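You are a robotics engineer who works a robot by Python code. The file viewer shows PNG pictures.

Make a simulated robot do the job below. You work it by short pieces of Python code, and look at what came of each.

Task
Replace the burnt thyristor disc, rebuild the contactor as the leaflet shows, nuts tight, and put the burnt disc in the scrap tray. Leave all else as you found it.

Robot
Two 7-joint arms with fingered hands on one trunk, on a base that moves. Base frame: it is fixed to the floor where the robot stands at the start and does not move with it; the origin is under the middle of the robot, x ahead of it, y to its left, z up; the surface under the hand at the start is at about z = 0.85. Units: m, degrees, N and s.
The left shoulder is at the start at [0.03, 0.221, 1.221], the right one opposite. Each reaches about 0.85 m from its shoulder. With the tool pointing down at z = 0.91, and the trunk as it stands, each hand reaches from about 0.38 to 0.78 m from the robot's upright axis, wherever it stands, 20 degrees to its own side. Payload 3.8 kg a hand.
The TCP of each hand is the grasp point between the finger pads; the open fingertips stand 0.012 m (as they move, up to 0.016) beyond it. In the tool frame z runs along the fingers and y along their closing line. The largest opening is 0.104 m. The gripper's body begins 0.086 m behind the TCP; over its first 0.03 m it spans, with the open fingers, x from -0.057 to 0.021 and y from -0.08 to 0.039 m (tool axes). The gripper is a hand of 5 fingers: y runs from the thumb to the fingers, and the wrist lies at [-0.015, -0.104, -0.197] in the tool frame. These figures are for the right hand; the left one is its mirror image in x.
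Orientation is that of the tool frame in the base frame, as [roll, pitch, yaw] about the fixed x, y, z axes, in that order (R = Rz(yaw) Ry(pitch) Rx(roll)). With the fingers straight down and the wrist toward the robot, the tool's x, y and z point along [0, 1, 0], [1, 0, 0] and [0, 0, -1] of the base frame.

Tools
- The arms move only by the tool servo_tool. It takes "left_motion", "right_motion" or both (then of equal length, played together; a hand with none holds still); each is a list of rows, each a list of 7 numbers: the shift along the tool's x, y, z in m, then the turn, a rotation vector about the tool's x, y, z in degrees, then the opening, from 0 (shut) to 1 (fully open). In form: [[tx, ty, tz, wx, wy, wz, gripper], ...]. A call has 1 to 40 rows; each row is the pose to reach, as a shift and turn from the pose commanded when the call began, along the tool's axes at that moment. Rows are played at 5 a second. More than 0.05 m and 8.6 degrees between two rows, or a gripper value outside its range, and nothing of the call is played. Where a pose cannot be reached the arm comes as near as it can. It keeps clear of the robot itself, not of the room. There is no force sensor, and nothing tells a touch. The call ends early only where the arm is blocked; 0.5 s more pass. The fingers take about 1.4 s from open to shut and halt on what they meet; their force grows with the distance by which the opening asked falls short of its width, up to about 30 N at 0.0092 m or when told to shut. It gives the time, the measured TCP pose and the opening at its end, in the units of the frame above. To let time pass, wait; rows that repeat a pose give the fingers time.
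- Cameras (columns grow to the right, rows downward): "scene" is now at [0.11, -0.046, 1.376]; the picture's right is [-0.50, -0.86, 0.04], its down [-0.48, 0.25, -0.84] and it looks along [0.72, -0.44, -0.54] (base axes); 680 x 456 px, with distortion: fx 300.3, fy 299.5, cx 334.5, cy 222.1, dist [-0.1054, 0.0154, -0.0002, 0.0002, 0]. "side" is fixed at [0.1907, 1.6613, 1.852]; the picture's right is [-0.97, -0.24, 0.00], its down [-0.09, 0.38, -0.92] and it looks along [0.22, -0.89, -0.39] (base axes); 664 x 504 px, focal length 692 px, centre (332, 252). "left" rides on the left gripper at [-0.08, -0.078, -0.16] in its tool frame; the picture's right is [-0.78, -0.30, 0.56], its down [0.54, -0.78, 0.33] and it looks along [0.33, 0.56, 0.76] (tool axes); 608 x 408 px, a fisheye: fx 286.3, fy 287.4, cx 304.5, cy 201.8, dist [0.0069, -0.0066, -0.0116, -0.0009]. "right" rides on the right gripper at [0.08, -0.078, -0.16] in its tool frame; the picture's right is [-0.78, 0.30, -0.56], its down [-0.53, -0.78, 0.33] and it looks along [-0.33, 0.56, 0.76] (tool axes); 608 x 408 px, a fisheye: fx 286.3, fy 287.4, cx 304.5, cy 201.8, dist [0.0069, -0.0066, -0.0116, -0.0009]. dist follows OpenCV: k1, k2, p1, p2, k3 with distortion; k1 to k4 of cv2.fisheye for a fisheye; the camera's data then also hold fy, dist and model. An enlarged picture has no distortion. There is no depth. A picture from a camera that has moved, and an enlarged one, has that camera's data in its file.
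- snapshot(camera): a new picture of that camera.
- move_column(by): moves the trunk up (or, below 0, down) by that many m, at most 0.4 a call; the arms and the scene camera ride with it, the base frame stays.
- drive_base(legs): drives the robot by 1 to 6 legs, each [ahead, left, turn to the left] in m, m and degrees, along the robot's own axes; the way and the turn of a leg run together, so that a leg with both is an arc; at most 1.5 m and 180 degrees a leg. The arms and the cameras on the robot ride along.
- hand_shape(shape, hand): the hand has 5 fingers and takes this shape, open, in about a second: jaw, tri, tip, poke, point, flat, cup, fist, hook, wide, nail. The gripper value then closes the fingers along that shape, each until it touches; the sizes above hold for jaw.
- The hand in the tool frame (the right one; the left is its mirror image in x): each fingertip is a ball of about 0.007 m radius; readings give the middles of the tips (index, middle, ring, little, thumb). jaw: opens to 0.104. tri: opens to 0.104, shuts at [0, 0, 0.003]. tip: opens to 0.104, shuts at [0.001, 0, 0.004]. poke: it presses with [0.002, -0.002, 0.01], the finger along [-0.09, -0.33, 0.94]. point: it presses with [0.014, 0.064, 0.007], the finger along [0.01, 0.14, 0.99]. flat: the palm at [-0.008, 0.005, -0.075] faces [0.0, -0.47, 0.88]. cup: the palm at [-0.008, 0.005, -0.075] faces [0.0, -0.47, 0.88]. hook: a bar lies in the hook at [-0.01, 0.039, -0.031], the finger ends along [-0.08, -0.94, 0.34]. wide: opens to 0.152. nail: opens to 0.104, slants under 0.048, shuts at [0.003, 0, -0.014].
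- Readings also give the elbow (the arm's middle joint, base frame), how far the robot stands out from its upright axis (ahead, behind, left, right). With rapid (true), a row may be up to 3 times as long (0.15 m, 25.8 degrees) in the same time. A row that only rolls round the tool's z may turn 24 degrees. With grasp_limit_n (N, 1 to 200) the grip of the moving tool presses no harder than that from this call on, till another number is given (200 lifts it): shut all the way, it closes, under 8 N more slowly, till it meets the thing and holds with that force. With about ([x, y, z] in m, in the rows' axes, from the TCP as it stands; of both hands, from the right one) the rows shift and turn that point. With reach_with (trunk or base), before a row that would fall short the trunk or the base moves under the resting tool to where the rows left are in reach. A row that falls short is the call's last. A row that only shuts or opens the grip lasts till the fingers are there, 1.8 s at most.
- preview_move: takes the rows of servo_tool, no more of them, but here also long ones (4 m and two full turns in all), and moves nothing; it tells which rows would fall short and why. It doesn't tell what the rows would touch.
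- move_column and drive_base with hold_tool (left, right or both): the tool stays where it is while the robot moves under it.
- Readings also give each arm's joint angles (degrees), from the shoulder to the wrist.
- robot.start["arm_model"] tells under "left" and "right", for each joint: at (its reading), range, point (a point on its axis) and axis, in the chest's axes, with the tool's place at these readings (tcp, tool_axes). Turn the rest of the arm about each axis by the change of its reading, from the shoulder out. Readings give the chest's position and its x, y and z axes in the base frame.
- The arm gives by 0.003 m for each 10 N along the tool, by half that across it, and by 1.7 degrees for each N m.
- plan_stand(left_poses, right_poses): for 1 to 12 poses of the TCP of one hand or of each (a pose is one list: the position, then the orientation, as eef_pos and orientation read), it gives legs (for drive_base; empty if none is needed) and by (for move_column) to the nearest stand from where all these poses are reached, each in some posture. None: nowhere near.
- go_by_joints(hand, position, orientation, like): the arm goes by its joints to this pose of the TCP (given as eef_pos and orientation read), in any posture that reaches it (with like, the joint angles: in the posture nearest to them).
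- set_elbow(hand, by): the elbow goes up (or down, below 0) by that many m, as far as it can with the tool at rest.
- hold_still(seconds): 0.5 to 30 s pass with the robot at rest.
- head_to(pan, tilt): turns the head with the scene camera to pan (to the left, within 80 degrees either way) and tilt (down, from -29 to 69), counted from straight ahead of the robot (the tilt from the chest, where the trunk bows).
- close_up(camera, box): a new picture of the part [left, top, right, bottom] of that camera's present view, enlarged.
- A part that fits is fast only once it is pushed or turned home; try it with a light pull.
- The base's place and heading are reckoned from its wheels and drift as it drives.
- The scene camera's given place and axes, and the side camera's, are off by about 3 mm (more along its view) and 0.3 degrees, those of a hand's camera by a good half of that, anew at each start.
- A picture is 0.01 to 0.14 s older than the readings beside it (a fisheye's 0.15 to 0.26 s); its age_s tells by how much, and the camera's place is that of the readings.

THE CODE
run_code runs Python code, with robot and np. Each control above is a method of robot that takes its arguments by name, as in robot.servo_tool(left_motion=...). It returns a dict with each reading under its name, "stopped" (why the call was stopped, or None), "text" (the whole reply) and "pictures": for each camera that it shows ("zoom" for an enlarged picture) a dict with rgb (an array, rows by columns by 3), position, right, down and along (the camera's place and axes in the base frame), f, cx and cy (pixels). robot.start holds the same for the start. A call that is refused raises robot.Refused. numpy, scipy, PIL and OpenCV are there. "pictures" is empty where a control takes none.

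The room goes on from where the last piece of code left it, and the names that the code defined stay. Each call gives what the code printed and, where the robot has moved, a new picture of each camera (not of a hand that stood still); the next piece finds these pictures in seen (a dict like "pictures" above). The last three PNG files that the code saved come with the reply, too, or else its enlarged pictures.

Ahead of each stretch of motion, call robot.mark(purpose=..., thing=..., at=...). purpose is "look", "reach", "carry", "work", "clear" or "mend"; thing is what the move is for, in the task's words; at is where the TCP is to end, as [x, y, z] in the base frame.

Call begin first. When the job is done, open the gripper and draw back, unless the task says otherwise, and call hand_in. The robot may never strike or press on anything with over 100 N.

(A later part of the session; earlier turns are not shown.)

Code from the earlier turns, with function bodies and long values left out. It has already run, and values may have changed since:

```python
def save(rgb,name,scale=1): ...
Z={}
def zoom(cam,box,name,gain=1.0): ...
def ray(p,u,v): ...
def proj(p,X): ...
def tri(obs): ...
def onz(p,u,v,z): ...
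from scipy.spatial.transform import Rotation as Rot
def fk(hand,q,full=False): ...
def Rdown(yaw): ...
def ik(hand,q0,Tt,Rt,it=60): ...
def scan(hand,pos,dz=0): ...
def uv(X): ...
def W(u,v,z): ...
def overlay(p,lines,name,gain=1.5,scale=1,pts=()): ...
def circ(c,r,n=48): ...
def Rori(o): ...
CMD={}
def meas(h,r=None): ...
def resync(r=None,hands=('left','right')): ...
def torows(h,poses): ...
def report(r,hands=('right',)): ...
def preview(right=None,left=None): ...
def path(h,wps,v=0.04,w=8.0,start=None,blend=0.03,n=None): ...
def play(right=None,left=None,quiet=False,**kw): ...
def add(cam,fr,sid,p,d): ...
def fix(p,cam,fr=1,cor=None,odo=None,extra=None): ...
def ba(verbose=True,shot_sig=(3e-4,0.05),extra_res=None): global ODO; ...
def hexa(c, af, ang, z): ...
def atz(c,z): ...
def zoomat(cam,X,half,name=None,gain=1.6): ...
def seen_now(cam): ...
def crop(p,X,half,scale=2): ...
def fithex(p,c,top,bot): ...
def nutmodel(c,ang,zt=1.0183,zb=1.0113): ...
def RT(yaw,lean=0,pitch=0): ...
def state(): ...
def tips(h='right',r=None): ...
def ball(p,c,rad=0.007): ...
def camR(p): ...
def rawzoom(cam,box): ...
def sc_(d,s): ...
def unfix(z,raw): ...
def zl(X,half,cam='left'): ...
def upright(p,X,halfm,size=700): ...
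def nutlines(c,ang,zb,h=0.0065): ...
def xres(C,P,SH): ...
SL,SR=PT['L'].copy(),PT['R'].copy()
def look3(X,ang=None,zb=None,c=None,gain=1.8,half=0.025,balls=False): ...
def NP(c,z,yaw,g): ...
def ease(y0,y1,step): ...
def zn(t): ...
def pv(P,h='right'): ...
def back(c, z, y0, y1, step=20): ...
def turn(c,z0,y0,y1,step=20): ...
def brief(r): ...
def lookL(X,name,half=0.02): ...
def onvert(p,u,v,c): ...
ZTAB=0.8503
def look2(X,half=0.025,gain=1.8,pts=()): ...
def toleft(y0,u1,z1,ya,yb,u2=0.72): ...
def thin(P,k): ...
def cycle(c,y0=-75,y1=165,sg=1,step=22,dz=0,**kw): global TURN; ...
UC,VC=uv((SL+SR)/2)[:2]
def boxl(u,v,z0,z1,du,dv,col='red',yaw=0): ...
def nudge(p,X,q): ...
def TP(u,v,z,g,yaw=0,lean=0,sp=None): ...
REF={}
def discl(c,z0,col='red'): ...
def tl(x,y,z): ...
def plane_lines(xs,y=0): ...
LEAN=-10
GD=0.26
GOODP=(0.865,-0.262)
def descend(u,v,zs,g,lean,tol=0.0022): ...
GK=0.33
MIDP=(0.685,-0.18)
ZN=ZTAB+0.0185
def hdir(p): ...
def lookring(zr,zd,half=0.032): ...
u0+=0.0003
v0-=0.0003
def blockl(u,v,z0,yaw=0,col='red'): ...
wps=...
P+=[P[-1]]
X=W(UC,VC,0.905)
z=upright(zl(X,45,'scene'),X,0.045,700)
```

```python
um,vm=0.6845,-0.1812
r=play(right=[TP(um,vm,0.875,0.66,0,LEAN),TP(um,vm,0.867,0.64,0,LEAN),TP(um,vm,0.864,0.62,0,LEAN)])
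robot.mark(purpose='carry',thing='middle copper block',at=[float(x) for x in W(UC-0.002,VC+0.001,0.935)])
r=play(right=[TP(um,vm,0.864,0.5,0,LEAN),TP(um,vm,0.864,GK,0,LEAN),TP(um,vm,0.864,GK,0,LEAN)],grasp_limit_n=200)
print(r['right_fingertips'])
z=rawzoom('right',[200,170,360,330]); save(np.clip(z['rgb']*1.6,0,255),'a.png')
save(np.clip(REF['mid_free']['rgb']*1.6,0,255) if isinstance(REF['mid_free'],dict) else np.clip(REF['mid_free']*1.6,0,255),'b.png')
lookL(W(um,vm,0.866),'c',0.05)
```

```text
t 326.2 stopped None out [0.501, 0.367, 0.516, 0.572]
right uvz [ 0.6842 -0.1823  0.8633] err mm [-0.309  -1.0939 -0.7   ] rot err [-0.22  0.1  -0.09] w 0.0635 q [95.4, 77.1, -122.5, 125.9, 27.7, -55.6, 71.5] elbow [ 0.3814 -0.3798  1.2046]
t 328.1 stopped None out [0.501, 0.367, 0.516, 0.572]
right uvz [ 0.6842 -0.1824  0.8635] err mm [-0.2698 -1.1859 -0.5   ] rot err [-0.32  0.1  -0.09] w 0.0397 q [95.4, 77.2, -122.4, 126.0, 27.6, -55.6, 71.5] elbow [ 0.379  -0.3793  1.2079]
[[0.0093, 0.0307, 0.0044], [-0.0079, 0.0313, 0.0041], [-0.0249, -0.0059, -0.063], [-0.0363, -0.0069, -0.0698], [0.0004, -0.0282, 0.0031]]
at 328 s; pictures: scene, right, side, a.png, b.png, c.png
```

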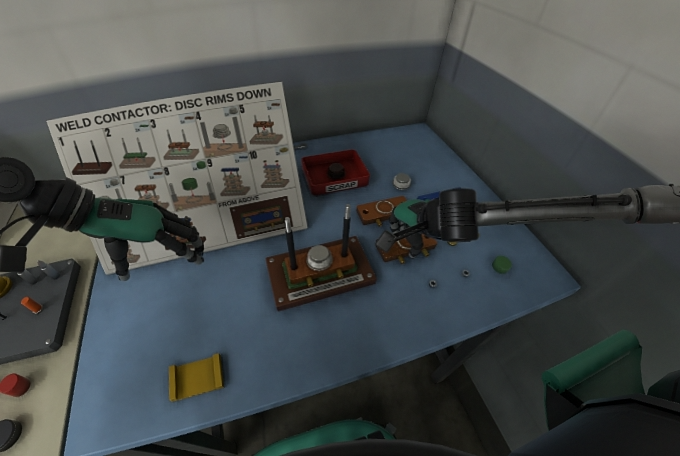

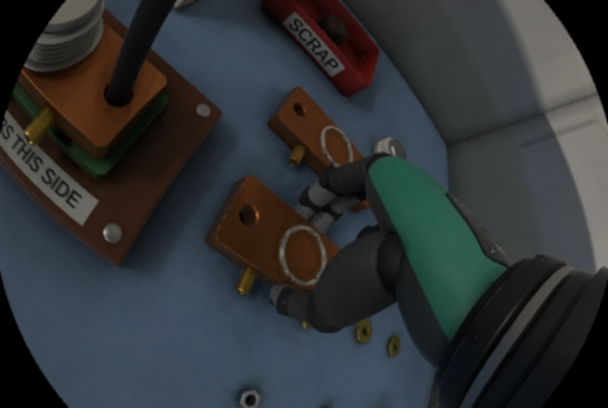

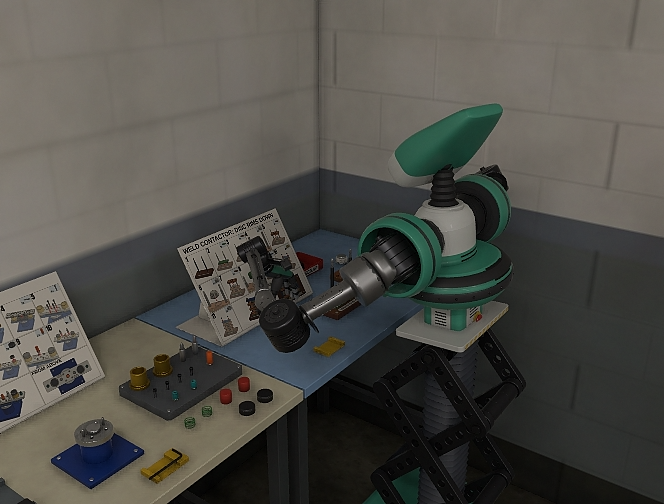

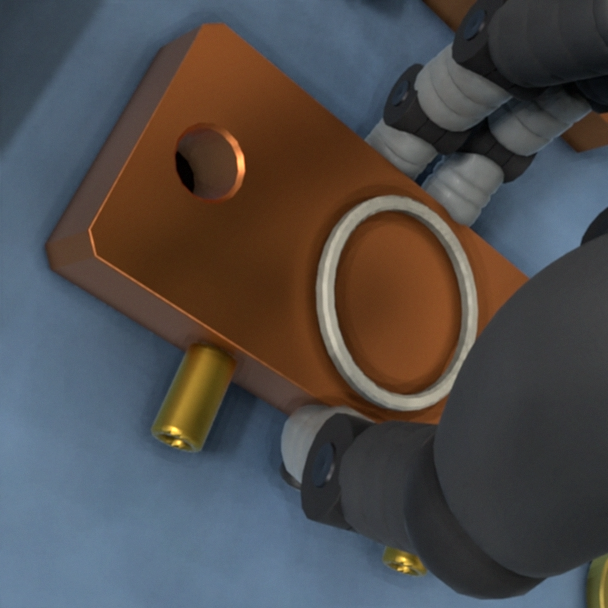

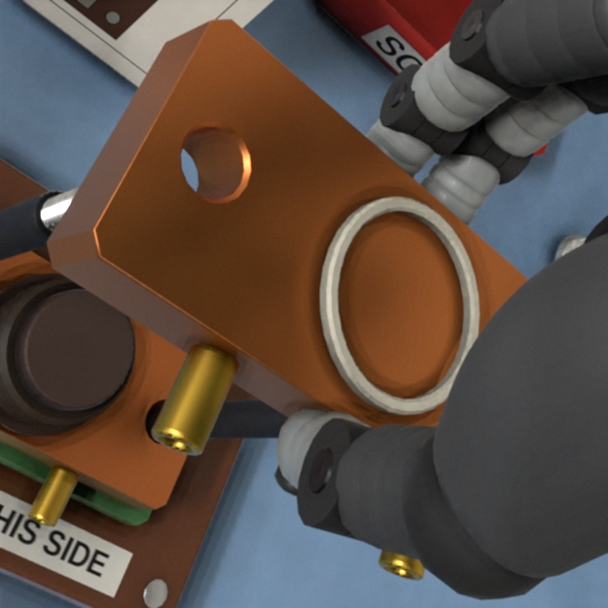

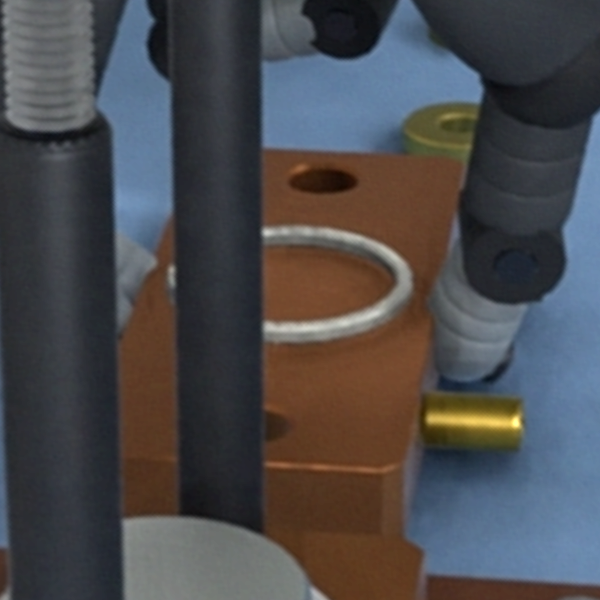

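```python
u0,v0=UC-0.002,VC-0.0005
wps=[TP(um,vm,0.885,GK,0,LEAN,0.012),TP(0.715,-0.18,0.94,GK,0,LEAN,0.03),TP(0.72,-0.15,1.04,GK,0,LEAN,0.035),TP(0.708,-0.09,1.06,GK,0,LEAN,0.03),TP(u0+0.003,v0-0.008,1.058,GK,0,LEAN,0.025),TP(u0,v0,1.044,GK,0,LEAN,0.01)]
P=path('right',wps); P+=[P[-1]]*2; print(len(P),pv(P))
r=play(right=P)
def lookblock(zb,half=0.075):
    X=W(UC,VC,zb+0.005)
    z=upright(zl(X,90),X,0.055,900); Z['a']=z; overlay(z,blockl(UC,VC,zb),'a.png',1.8,pts=[SL,SR])
    z=upright(zl(X,65,'scene'),X,half,900); Z['c']=z; overlay(z,blockl(UC,VC,zb),'c.png',1.8,pts=[SL,SR])
    z=fix(rawzoom('right',[170,150,350,330]),'right'); Z['b']=z; overlay(z,blockl(UC,VC,zb),'b.png',1.6,scale=1.4,pts=[SL,SR])
lookblock(1.0305)
```

```text
18 every row is in reach
t 332.0 stopped None out [0.502, 0.367, 0.515, 0.47]
right uvz [0.6745 0.0089 1.0439] err mm [ 0.6005 -0.0934 -0.1   ] rot err [-0.03  0.2  -0.19] w 0.0412 q [111.7, 46.2, -103.7, 132.1, 60.8, -87.0, 84.0] elbow [ 0.5048 -0.2905  1.2899]
at 332 s; pictures: scene, right, side, a.png, c.png, b.png
```

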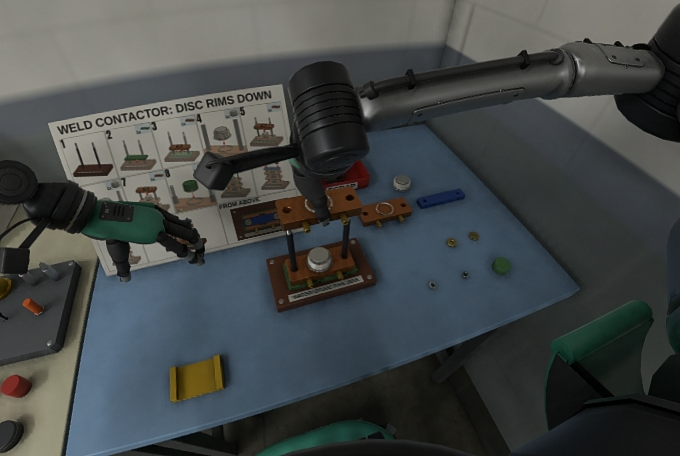

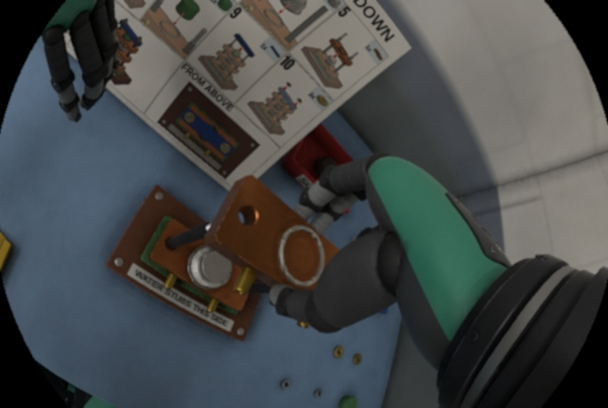

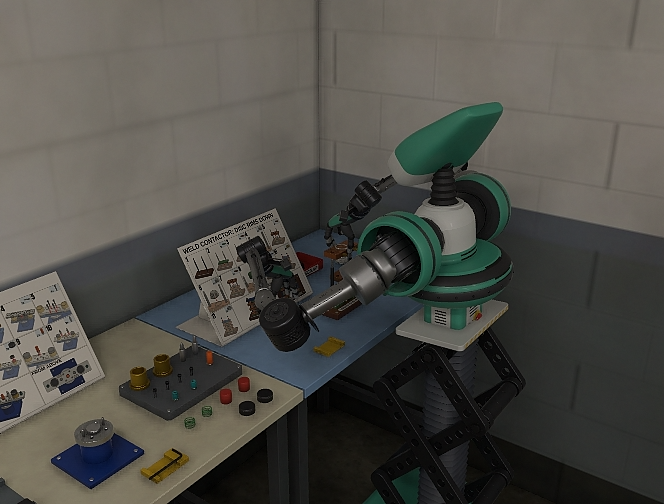

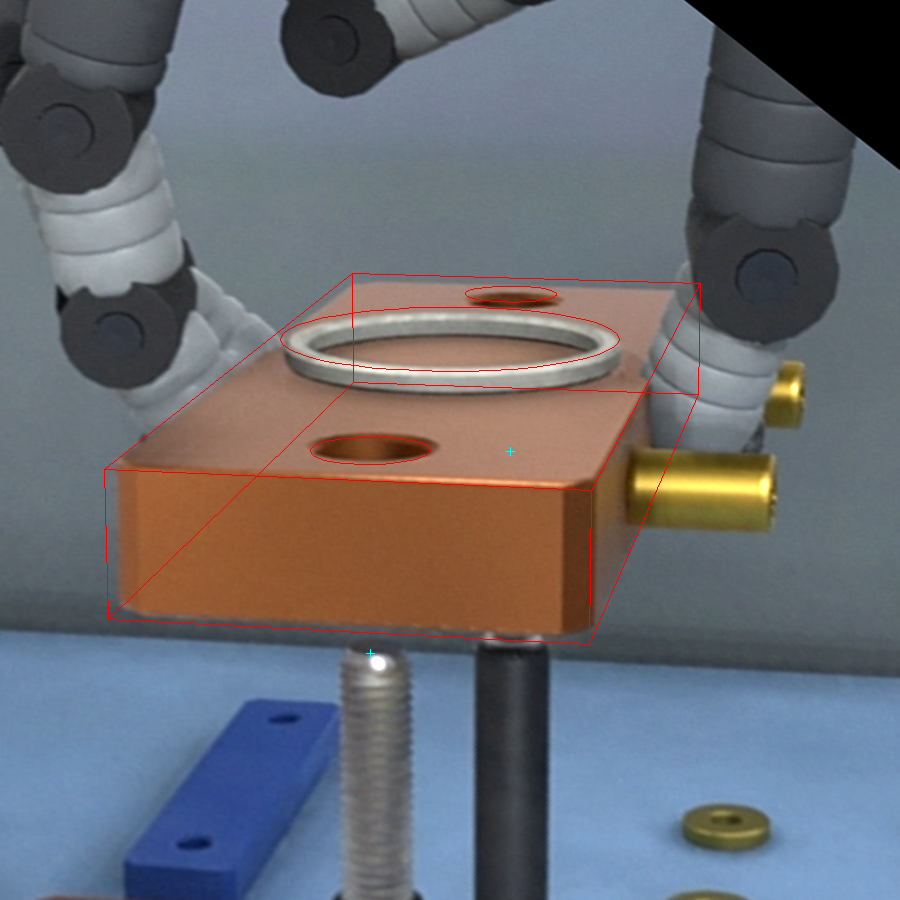

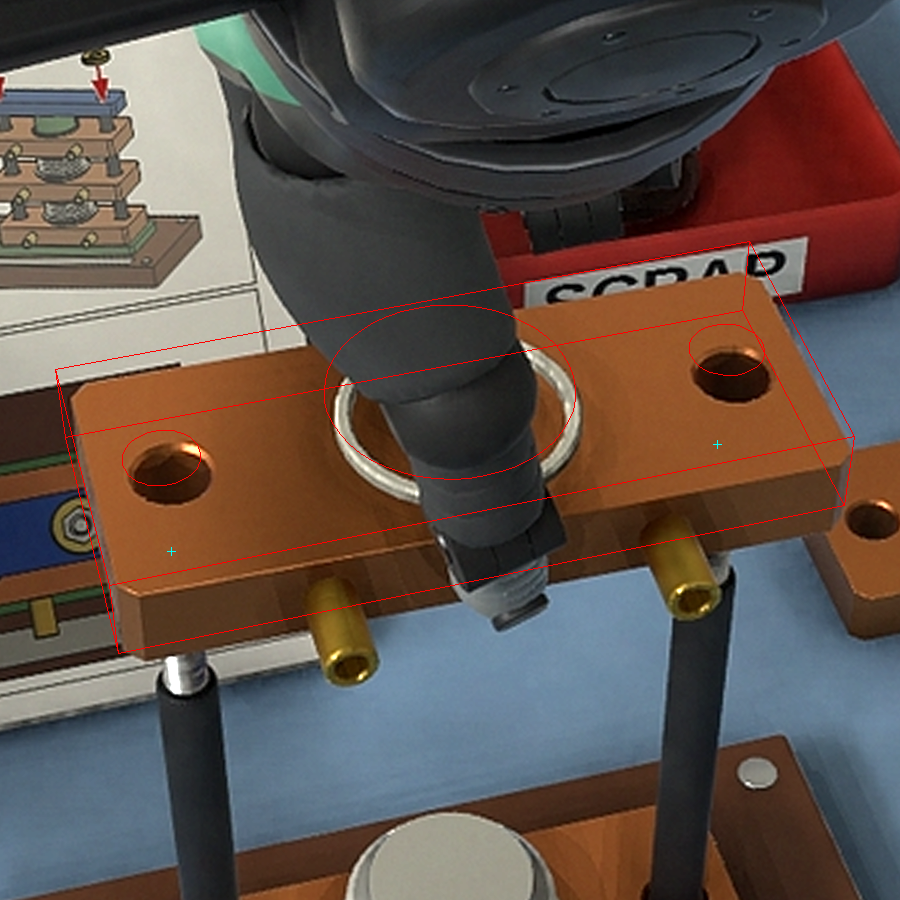

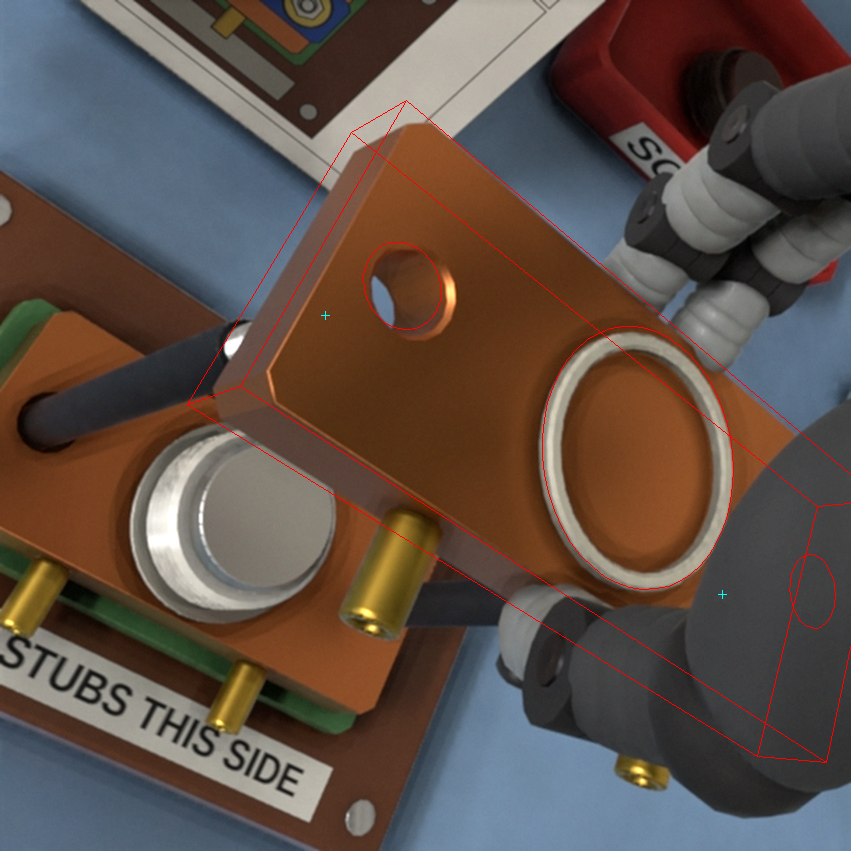

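```python
v0+=0.0005; u0-=0.0002
def slide(u,v,z,g,sp,lean=LEAN,yaw=0):
    P=path('right',[TP(u,v,z,g,yaw,lean,sp)])
    r=play(right=P,quiet=True); p,R=meas('right'); e=uv(p)-uv(CMD['right'][0])
    print(round(z,4),(e*1000).round(1),np.degrees(Rot.from_matrix(CMD['right'][1].T@R).as_rotvec()).round(1),r['right_gripper_width'],np.array(r['right_fingertips'])[[0,1,4]].tolist())
    return e[2]<0.0022 and abs(e[1])<0.003
ok=slide(u0,v0,1.031,GK,0.006) and slide(u0,v0,1.004,GK,0.008)
print(ok)
lookblock(CMD['right'][0][2]-0.0135)
```

```text
1.031 [1.6 0.1 0. ] [-0.1  0.1 -0.1] 0.0412 [[0.0078, 0.0307, 0.0043], [-0.0086, 0.0311, 0.0043], [0.0004, -0.0282, 0.0031]]
1.004 [ 0.7 -0.7 -0.6] [-0.   0.1 -0.2] 0.0412 [[0.0078, 0.0307, 0.0043], [-0.0086, 0.0311, 0.0043], [0.0004, -0.0282, 0.0031]]
True
at 335 s; pictures: scene, right, side, a.png, c.png, b.png
```

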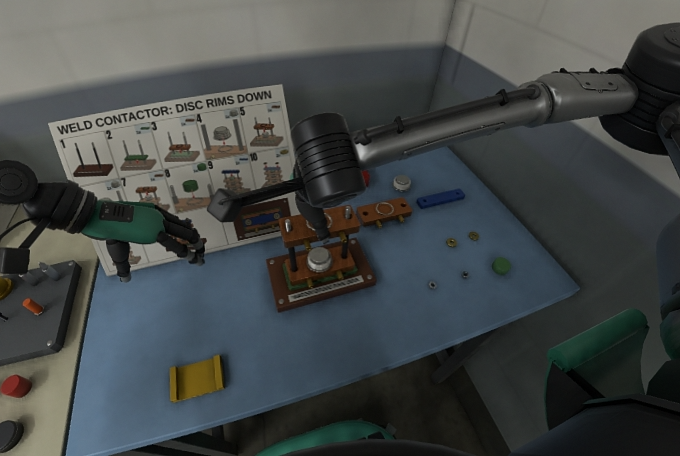

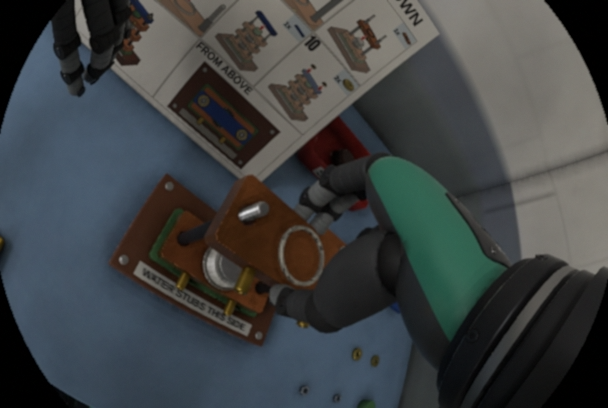

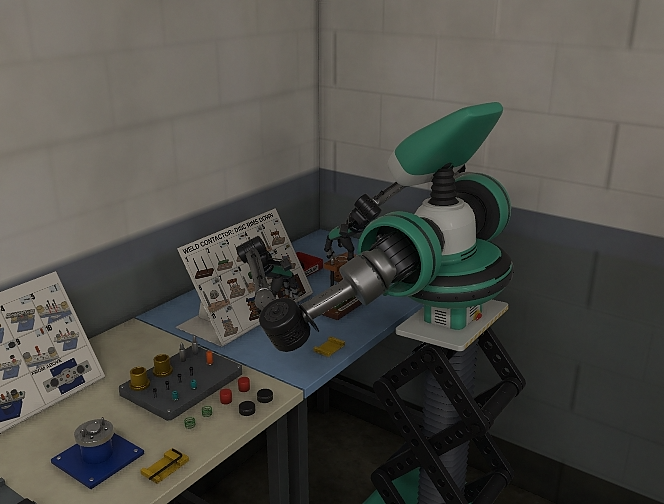

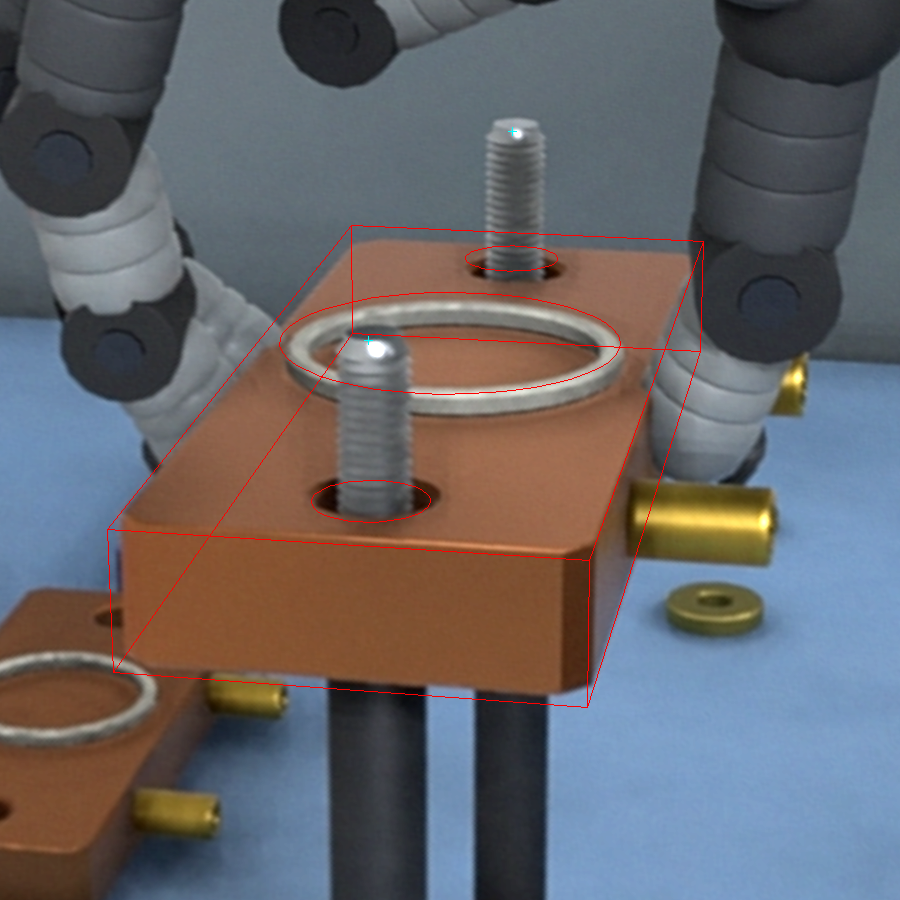

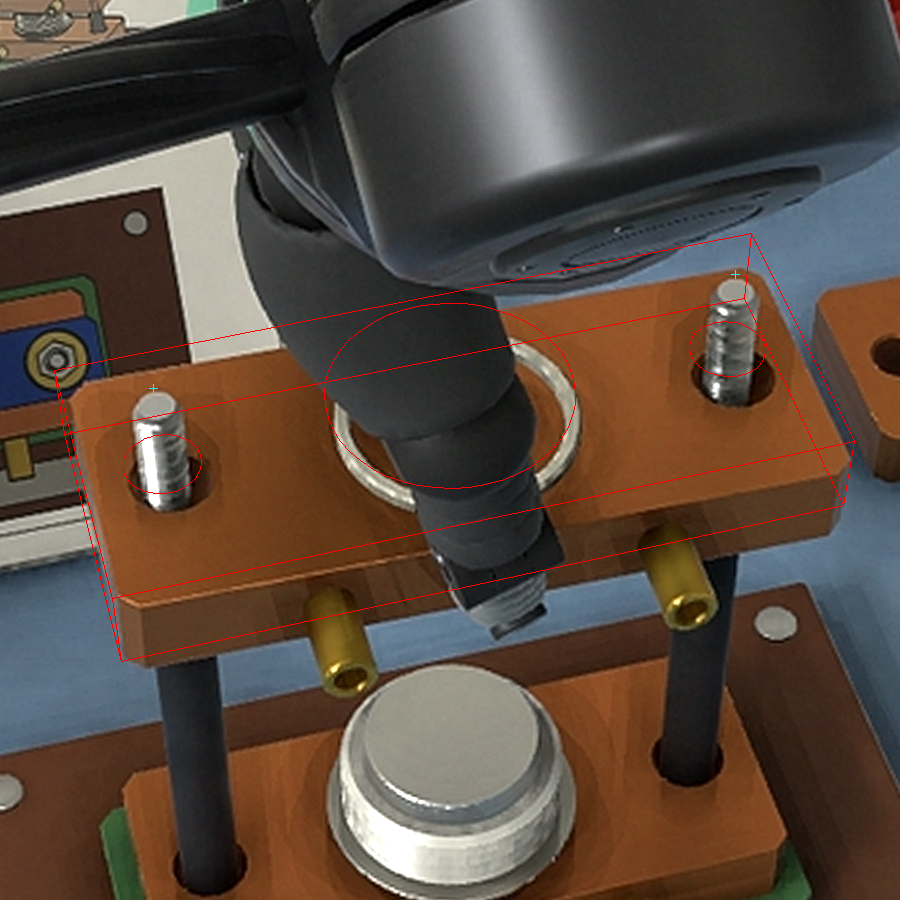

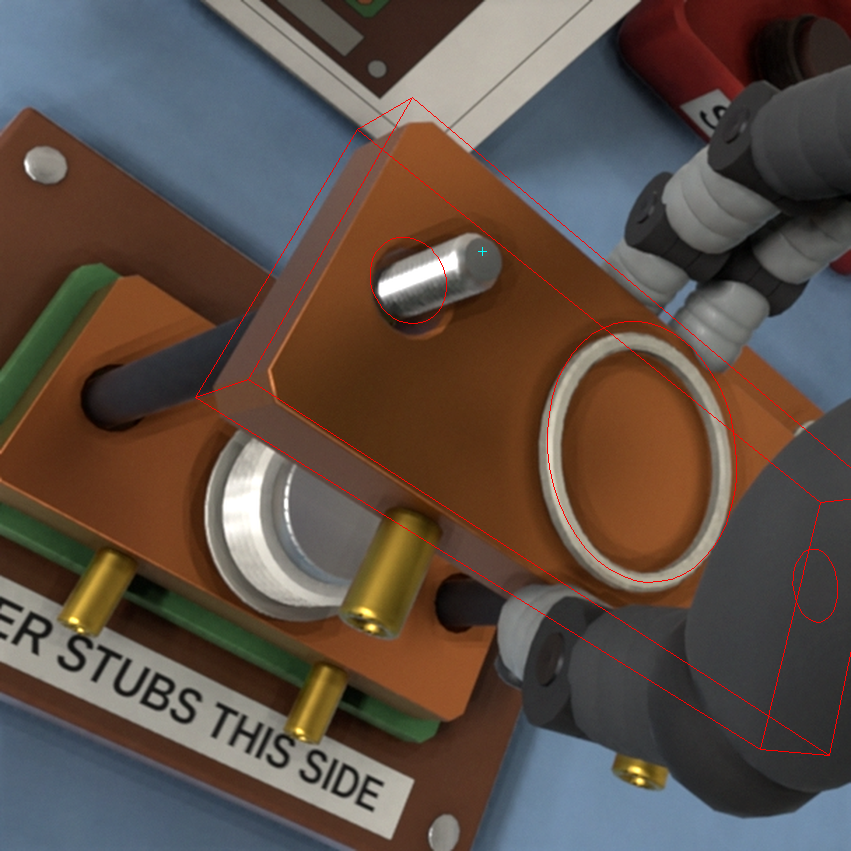

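```python
v0+=0.0003
P=path('right',[TP(u0,v0,0.945,GK,0,LEAN,0.015),TP(u0,v0,0.9338,GK,0,LEAN,0.005)]); P+=[P[-1]]
r=play(right=P)
lookblock(0.9208)
```

```text
t 336.7 stopped None out [0.501, 0.367, 0.516, 0.462]
right uvz [0.6749 0.0107 0.9353] err mm [1.1322 0.8786 1.5   ] rot err [-0.13  0.1  -0.19] w 0.0407 q [100.5, 42.7, -113.8, 129.3, 43.2, -81.6, 92.3] elbow [ 0.5233 -0.2804  1.2365]
at 337 s; pictures: scene, right, side, a.png, c.png, b.png
```

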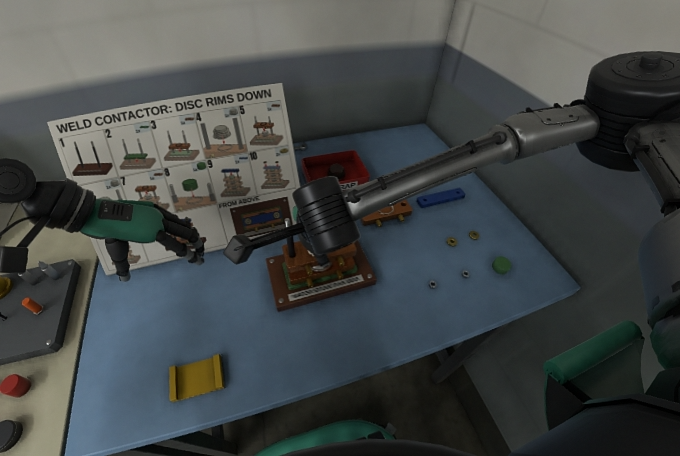

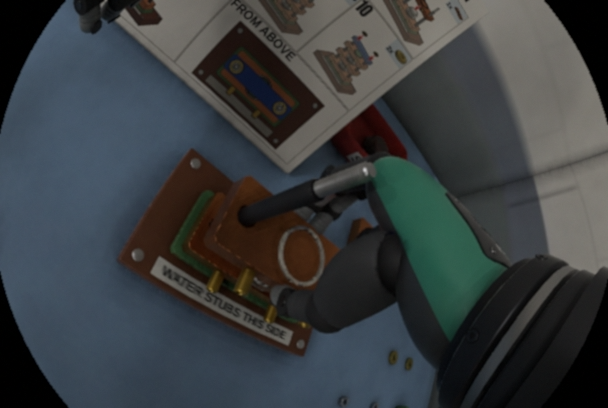

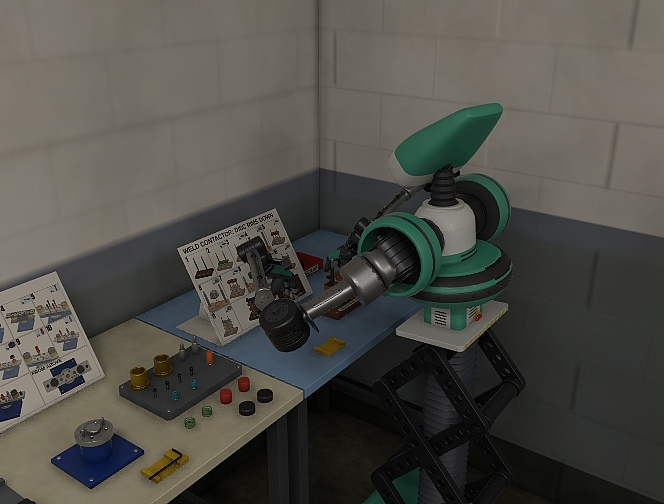

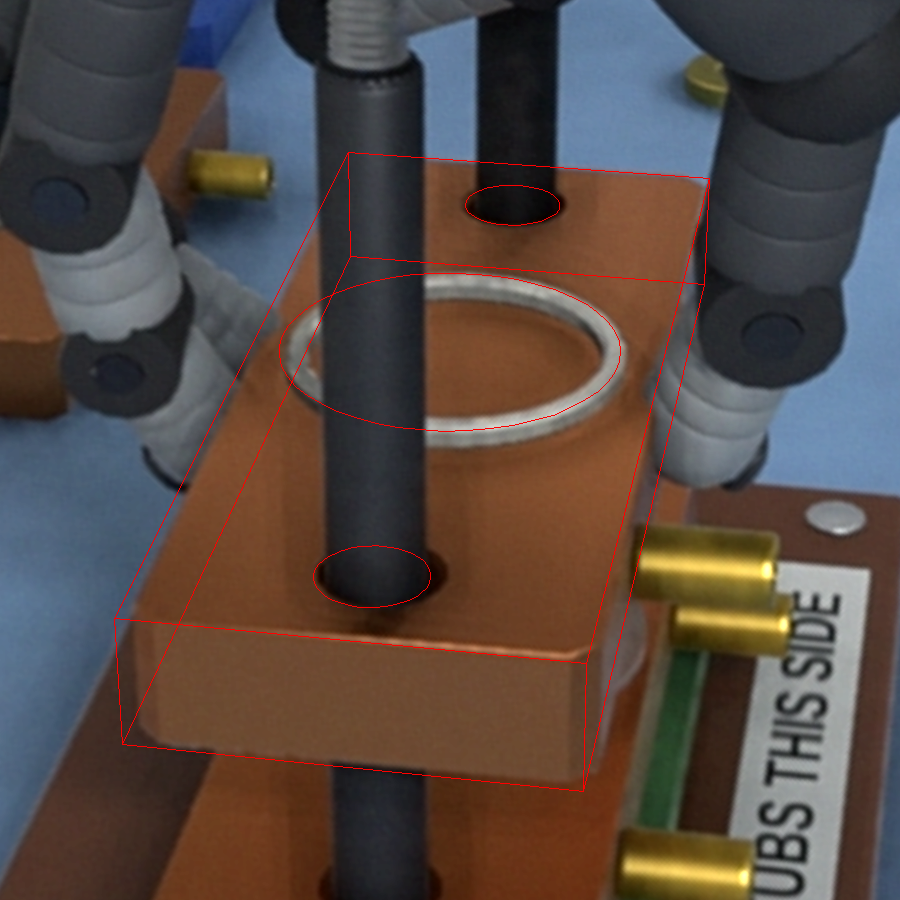

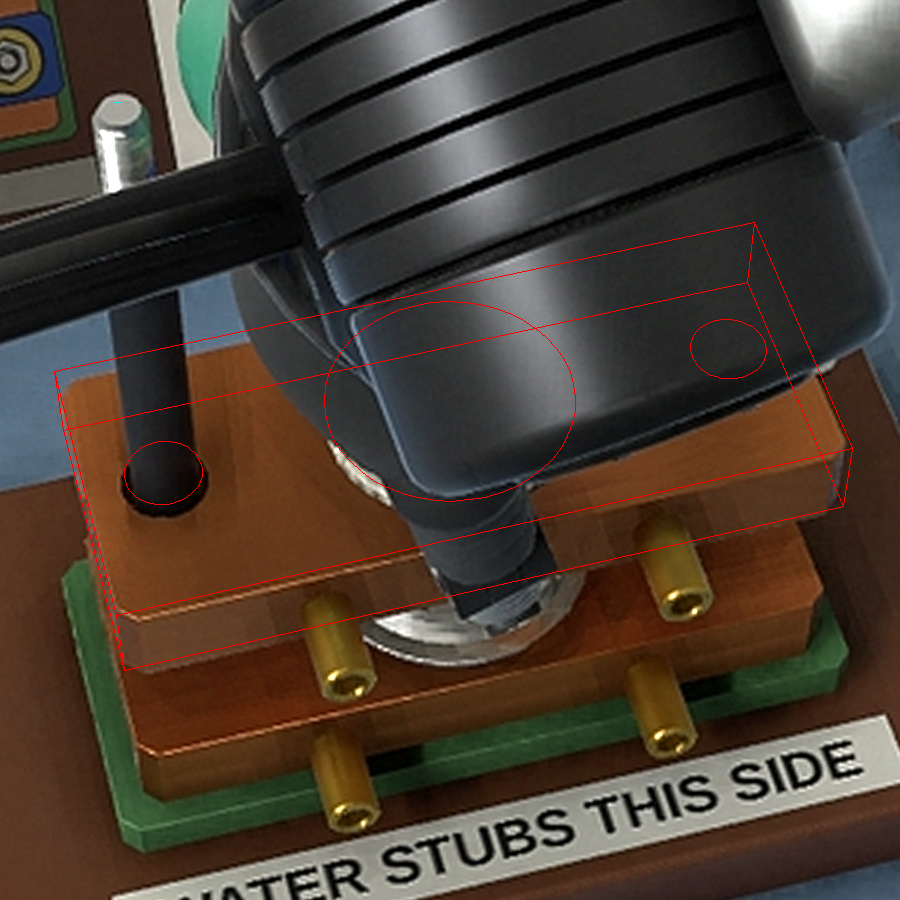

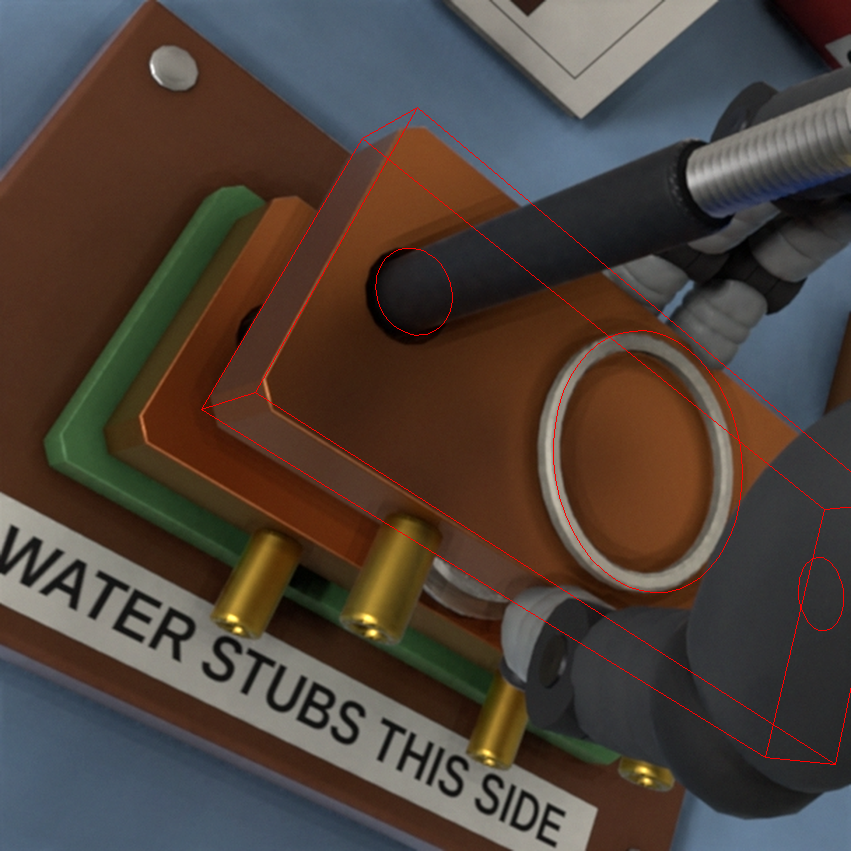

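```python
z0=0.9338
robot.mark(purpose='clear',thing='middle copper block',at=[float(x) for x in W(u0,v0,1.04)])
P=[TP(u0,v0,z0,0.48,0,LEAN),TP(u0,v0,z0+0.0005,0.62,0,LEAN)]
P+=path('right',[TP(u0+0.0005,v0,0.96,0.62,0,LEAN,0.02),TP(u0+0.002,v0,1.035,0.62,0,LEAN,0.035)],start=P[-1])
r=play(right=P,quiet=True)
ug,vg=GOODP[0]+0.0003,GOODP[1]
robot.mark(purpose='reach',thing='good thyristor disc',at=[float(x) for x in W(ug,vg,ZN)])
wps=[TP(0.69,-0.02,1.05,0.62,0,LEAN,0.03),TP(0.74,-0.11,1.04,0.62,0,LEAN),TP(0.84,-0.24,0.95,0.62,0,LEAN),TP(ug,vg,0.915,0.62,0,LEAN,0.03),TP(ug,vg,0.892,0.62,0,LEAN,0.015)]
P=path('right',wps); P+=[P[-1]]; print(len(P),pv(P))
r=play(right=P)
def discm(c,z0,col='red'): return [(circ(atz(c,z0+h),r_),col) for h,r_ in ((0.004,0.0242),(0.026,0.0163))]
X=W(ug+0.0015,vg,0.865)
z=zoomat('right',X,70); Z['b']=z; overlay(z,discm(X,ZTAB),'b.png',1.6,scale=1.4)
z=upright(zl(X,35,'scene'),X,0.05,700); Z['c']=z; overlay(z,discm(X,ZTAB),'c.png',1.8)
X=W(UC,VC,0.925)
z=upright(zl(X,65,'scene'),X,0.075,800); Z['a']=z; overlay(z,[],'a.png',1.8)
```

```text
14 every row is in reach
t 342.3 stopped None out [0.676, 0.367, 0.516, 0.523]
right uvz [ 0.8656 -0.2623  0.8922] err mm [ 0.282  -0.2666  0.2   ] rot err [-0.03  0.1  -0.19] w 0.066 q [95.0, 57.7, -113.7, 81.3, 60.5, -39.9, 40.0] elbow [ 0.4695 -0.3322  1.2148]
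at 342 s; pictures: scene, right, side, b.png, c.png, a.png
```

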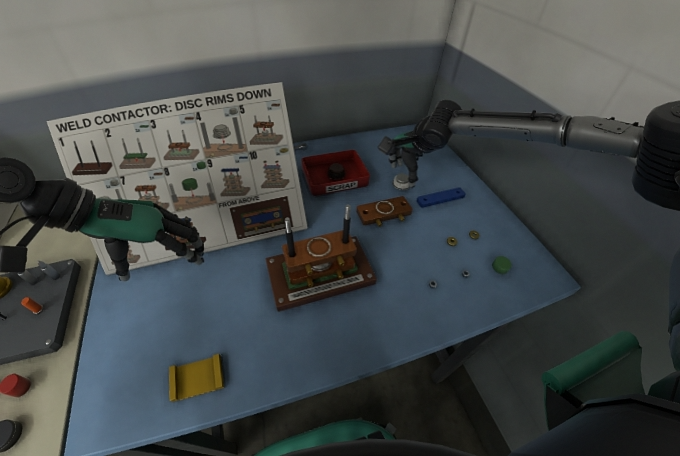

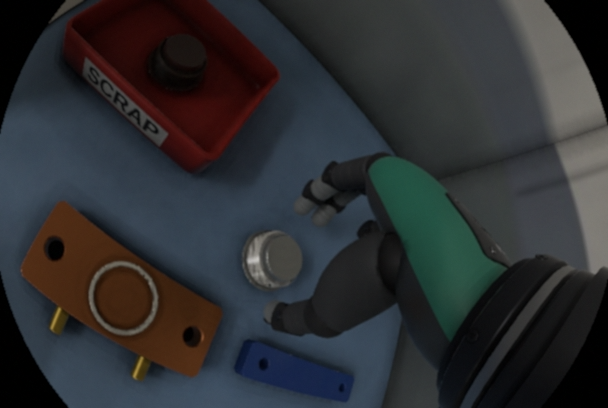

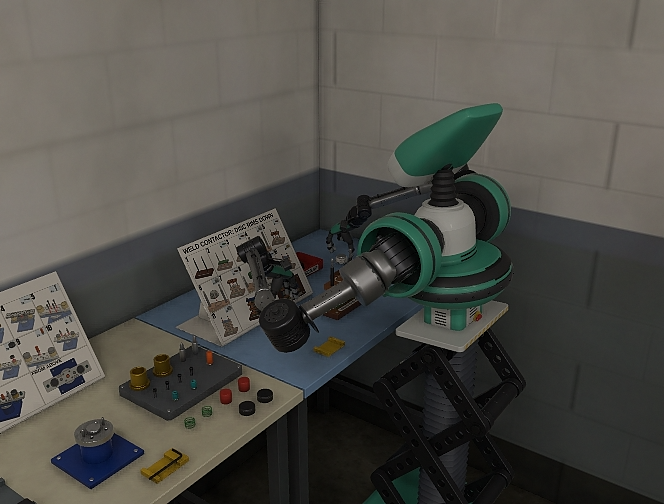

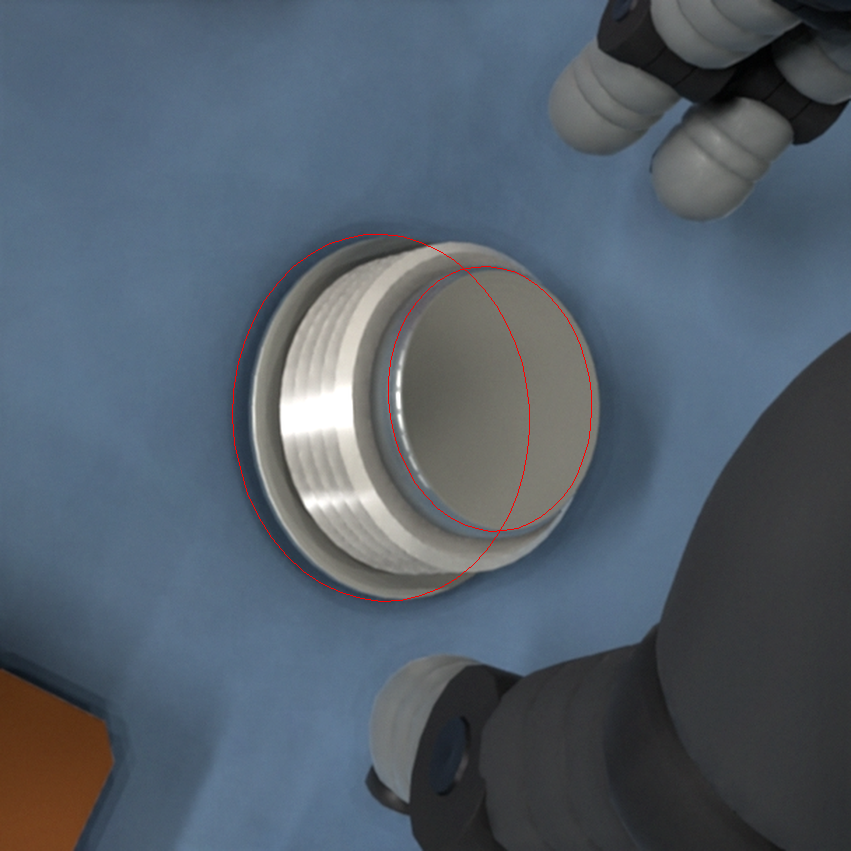

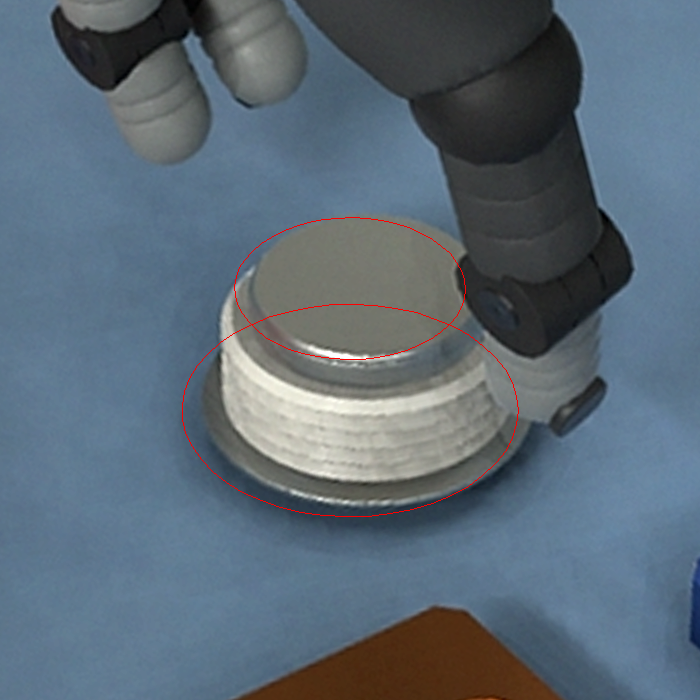

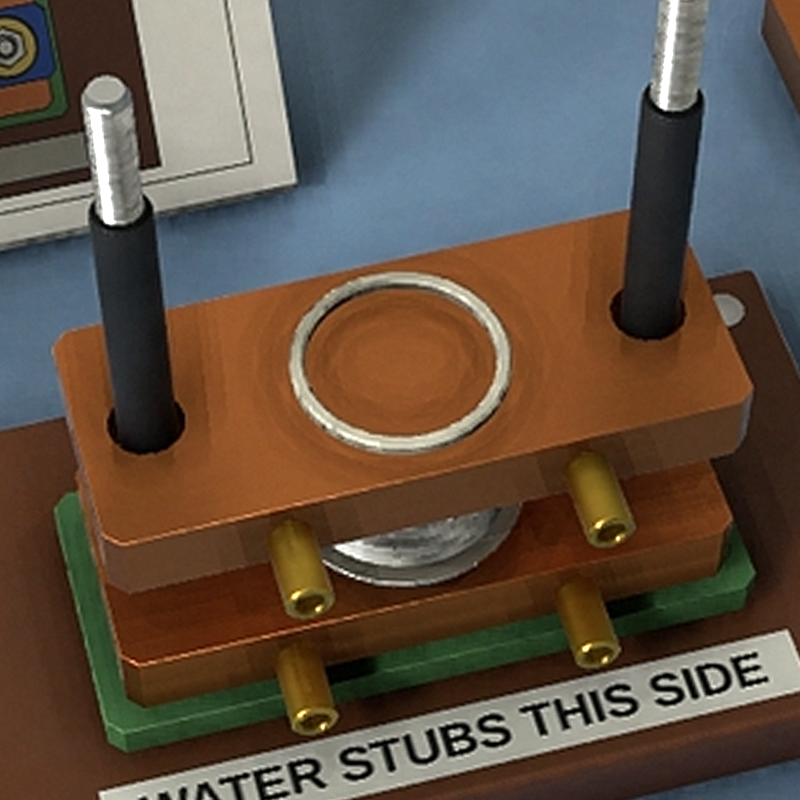

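```python
pR=seen_now('right'); KEEP={'good_hover':pR}
z=fix(rawzoom('right',[10,190,230,400]),'right'); KEEP['top']=z; overlay(z,blockl(0.791,-0.179,ZTAB),'a.png',1.6,scale=1.4)
z=fix(rawzoom('right',[225,300,365,408]),'right'); KEEP['bar']=z; overlay(z,[],'c.png',1.6,scale=1.4)
ug,vg=0.8668,-0.2645
r=play(right=[TP(ug,vg,0.884,0.6,0,LEAN),TP(ug,vg,0.873,0.58,0,LEAN),TP(ug,vg,ZN,0.57,0,LEAN),TP(ug,vg,ZN,0.57,0,LEAN)])
z=rawzoom('right',[240,195,360,315]); save(np.clip(z['rgb']*1.6,0,255),'b.png')
```

```text
t 343.4 stopped None out [0.676, 0.367, 0.516, 0.518]
right uvz [ 0.8669 -0.2644  0.8681] err mm [ 0.1304  0.0905 -0.7   ] rot err [-0.13  0.1  -0.19] w 0.0593 q [91.9, 56.1, -113.6, 78.7, 58.9, -37.3, 41.4] elbow [ 0.4751 -0.3283  1.2044]
at 343 s; pictures: scene, right, side, a.png, c.png, b.png
```

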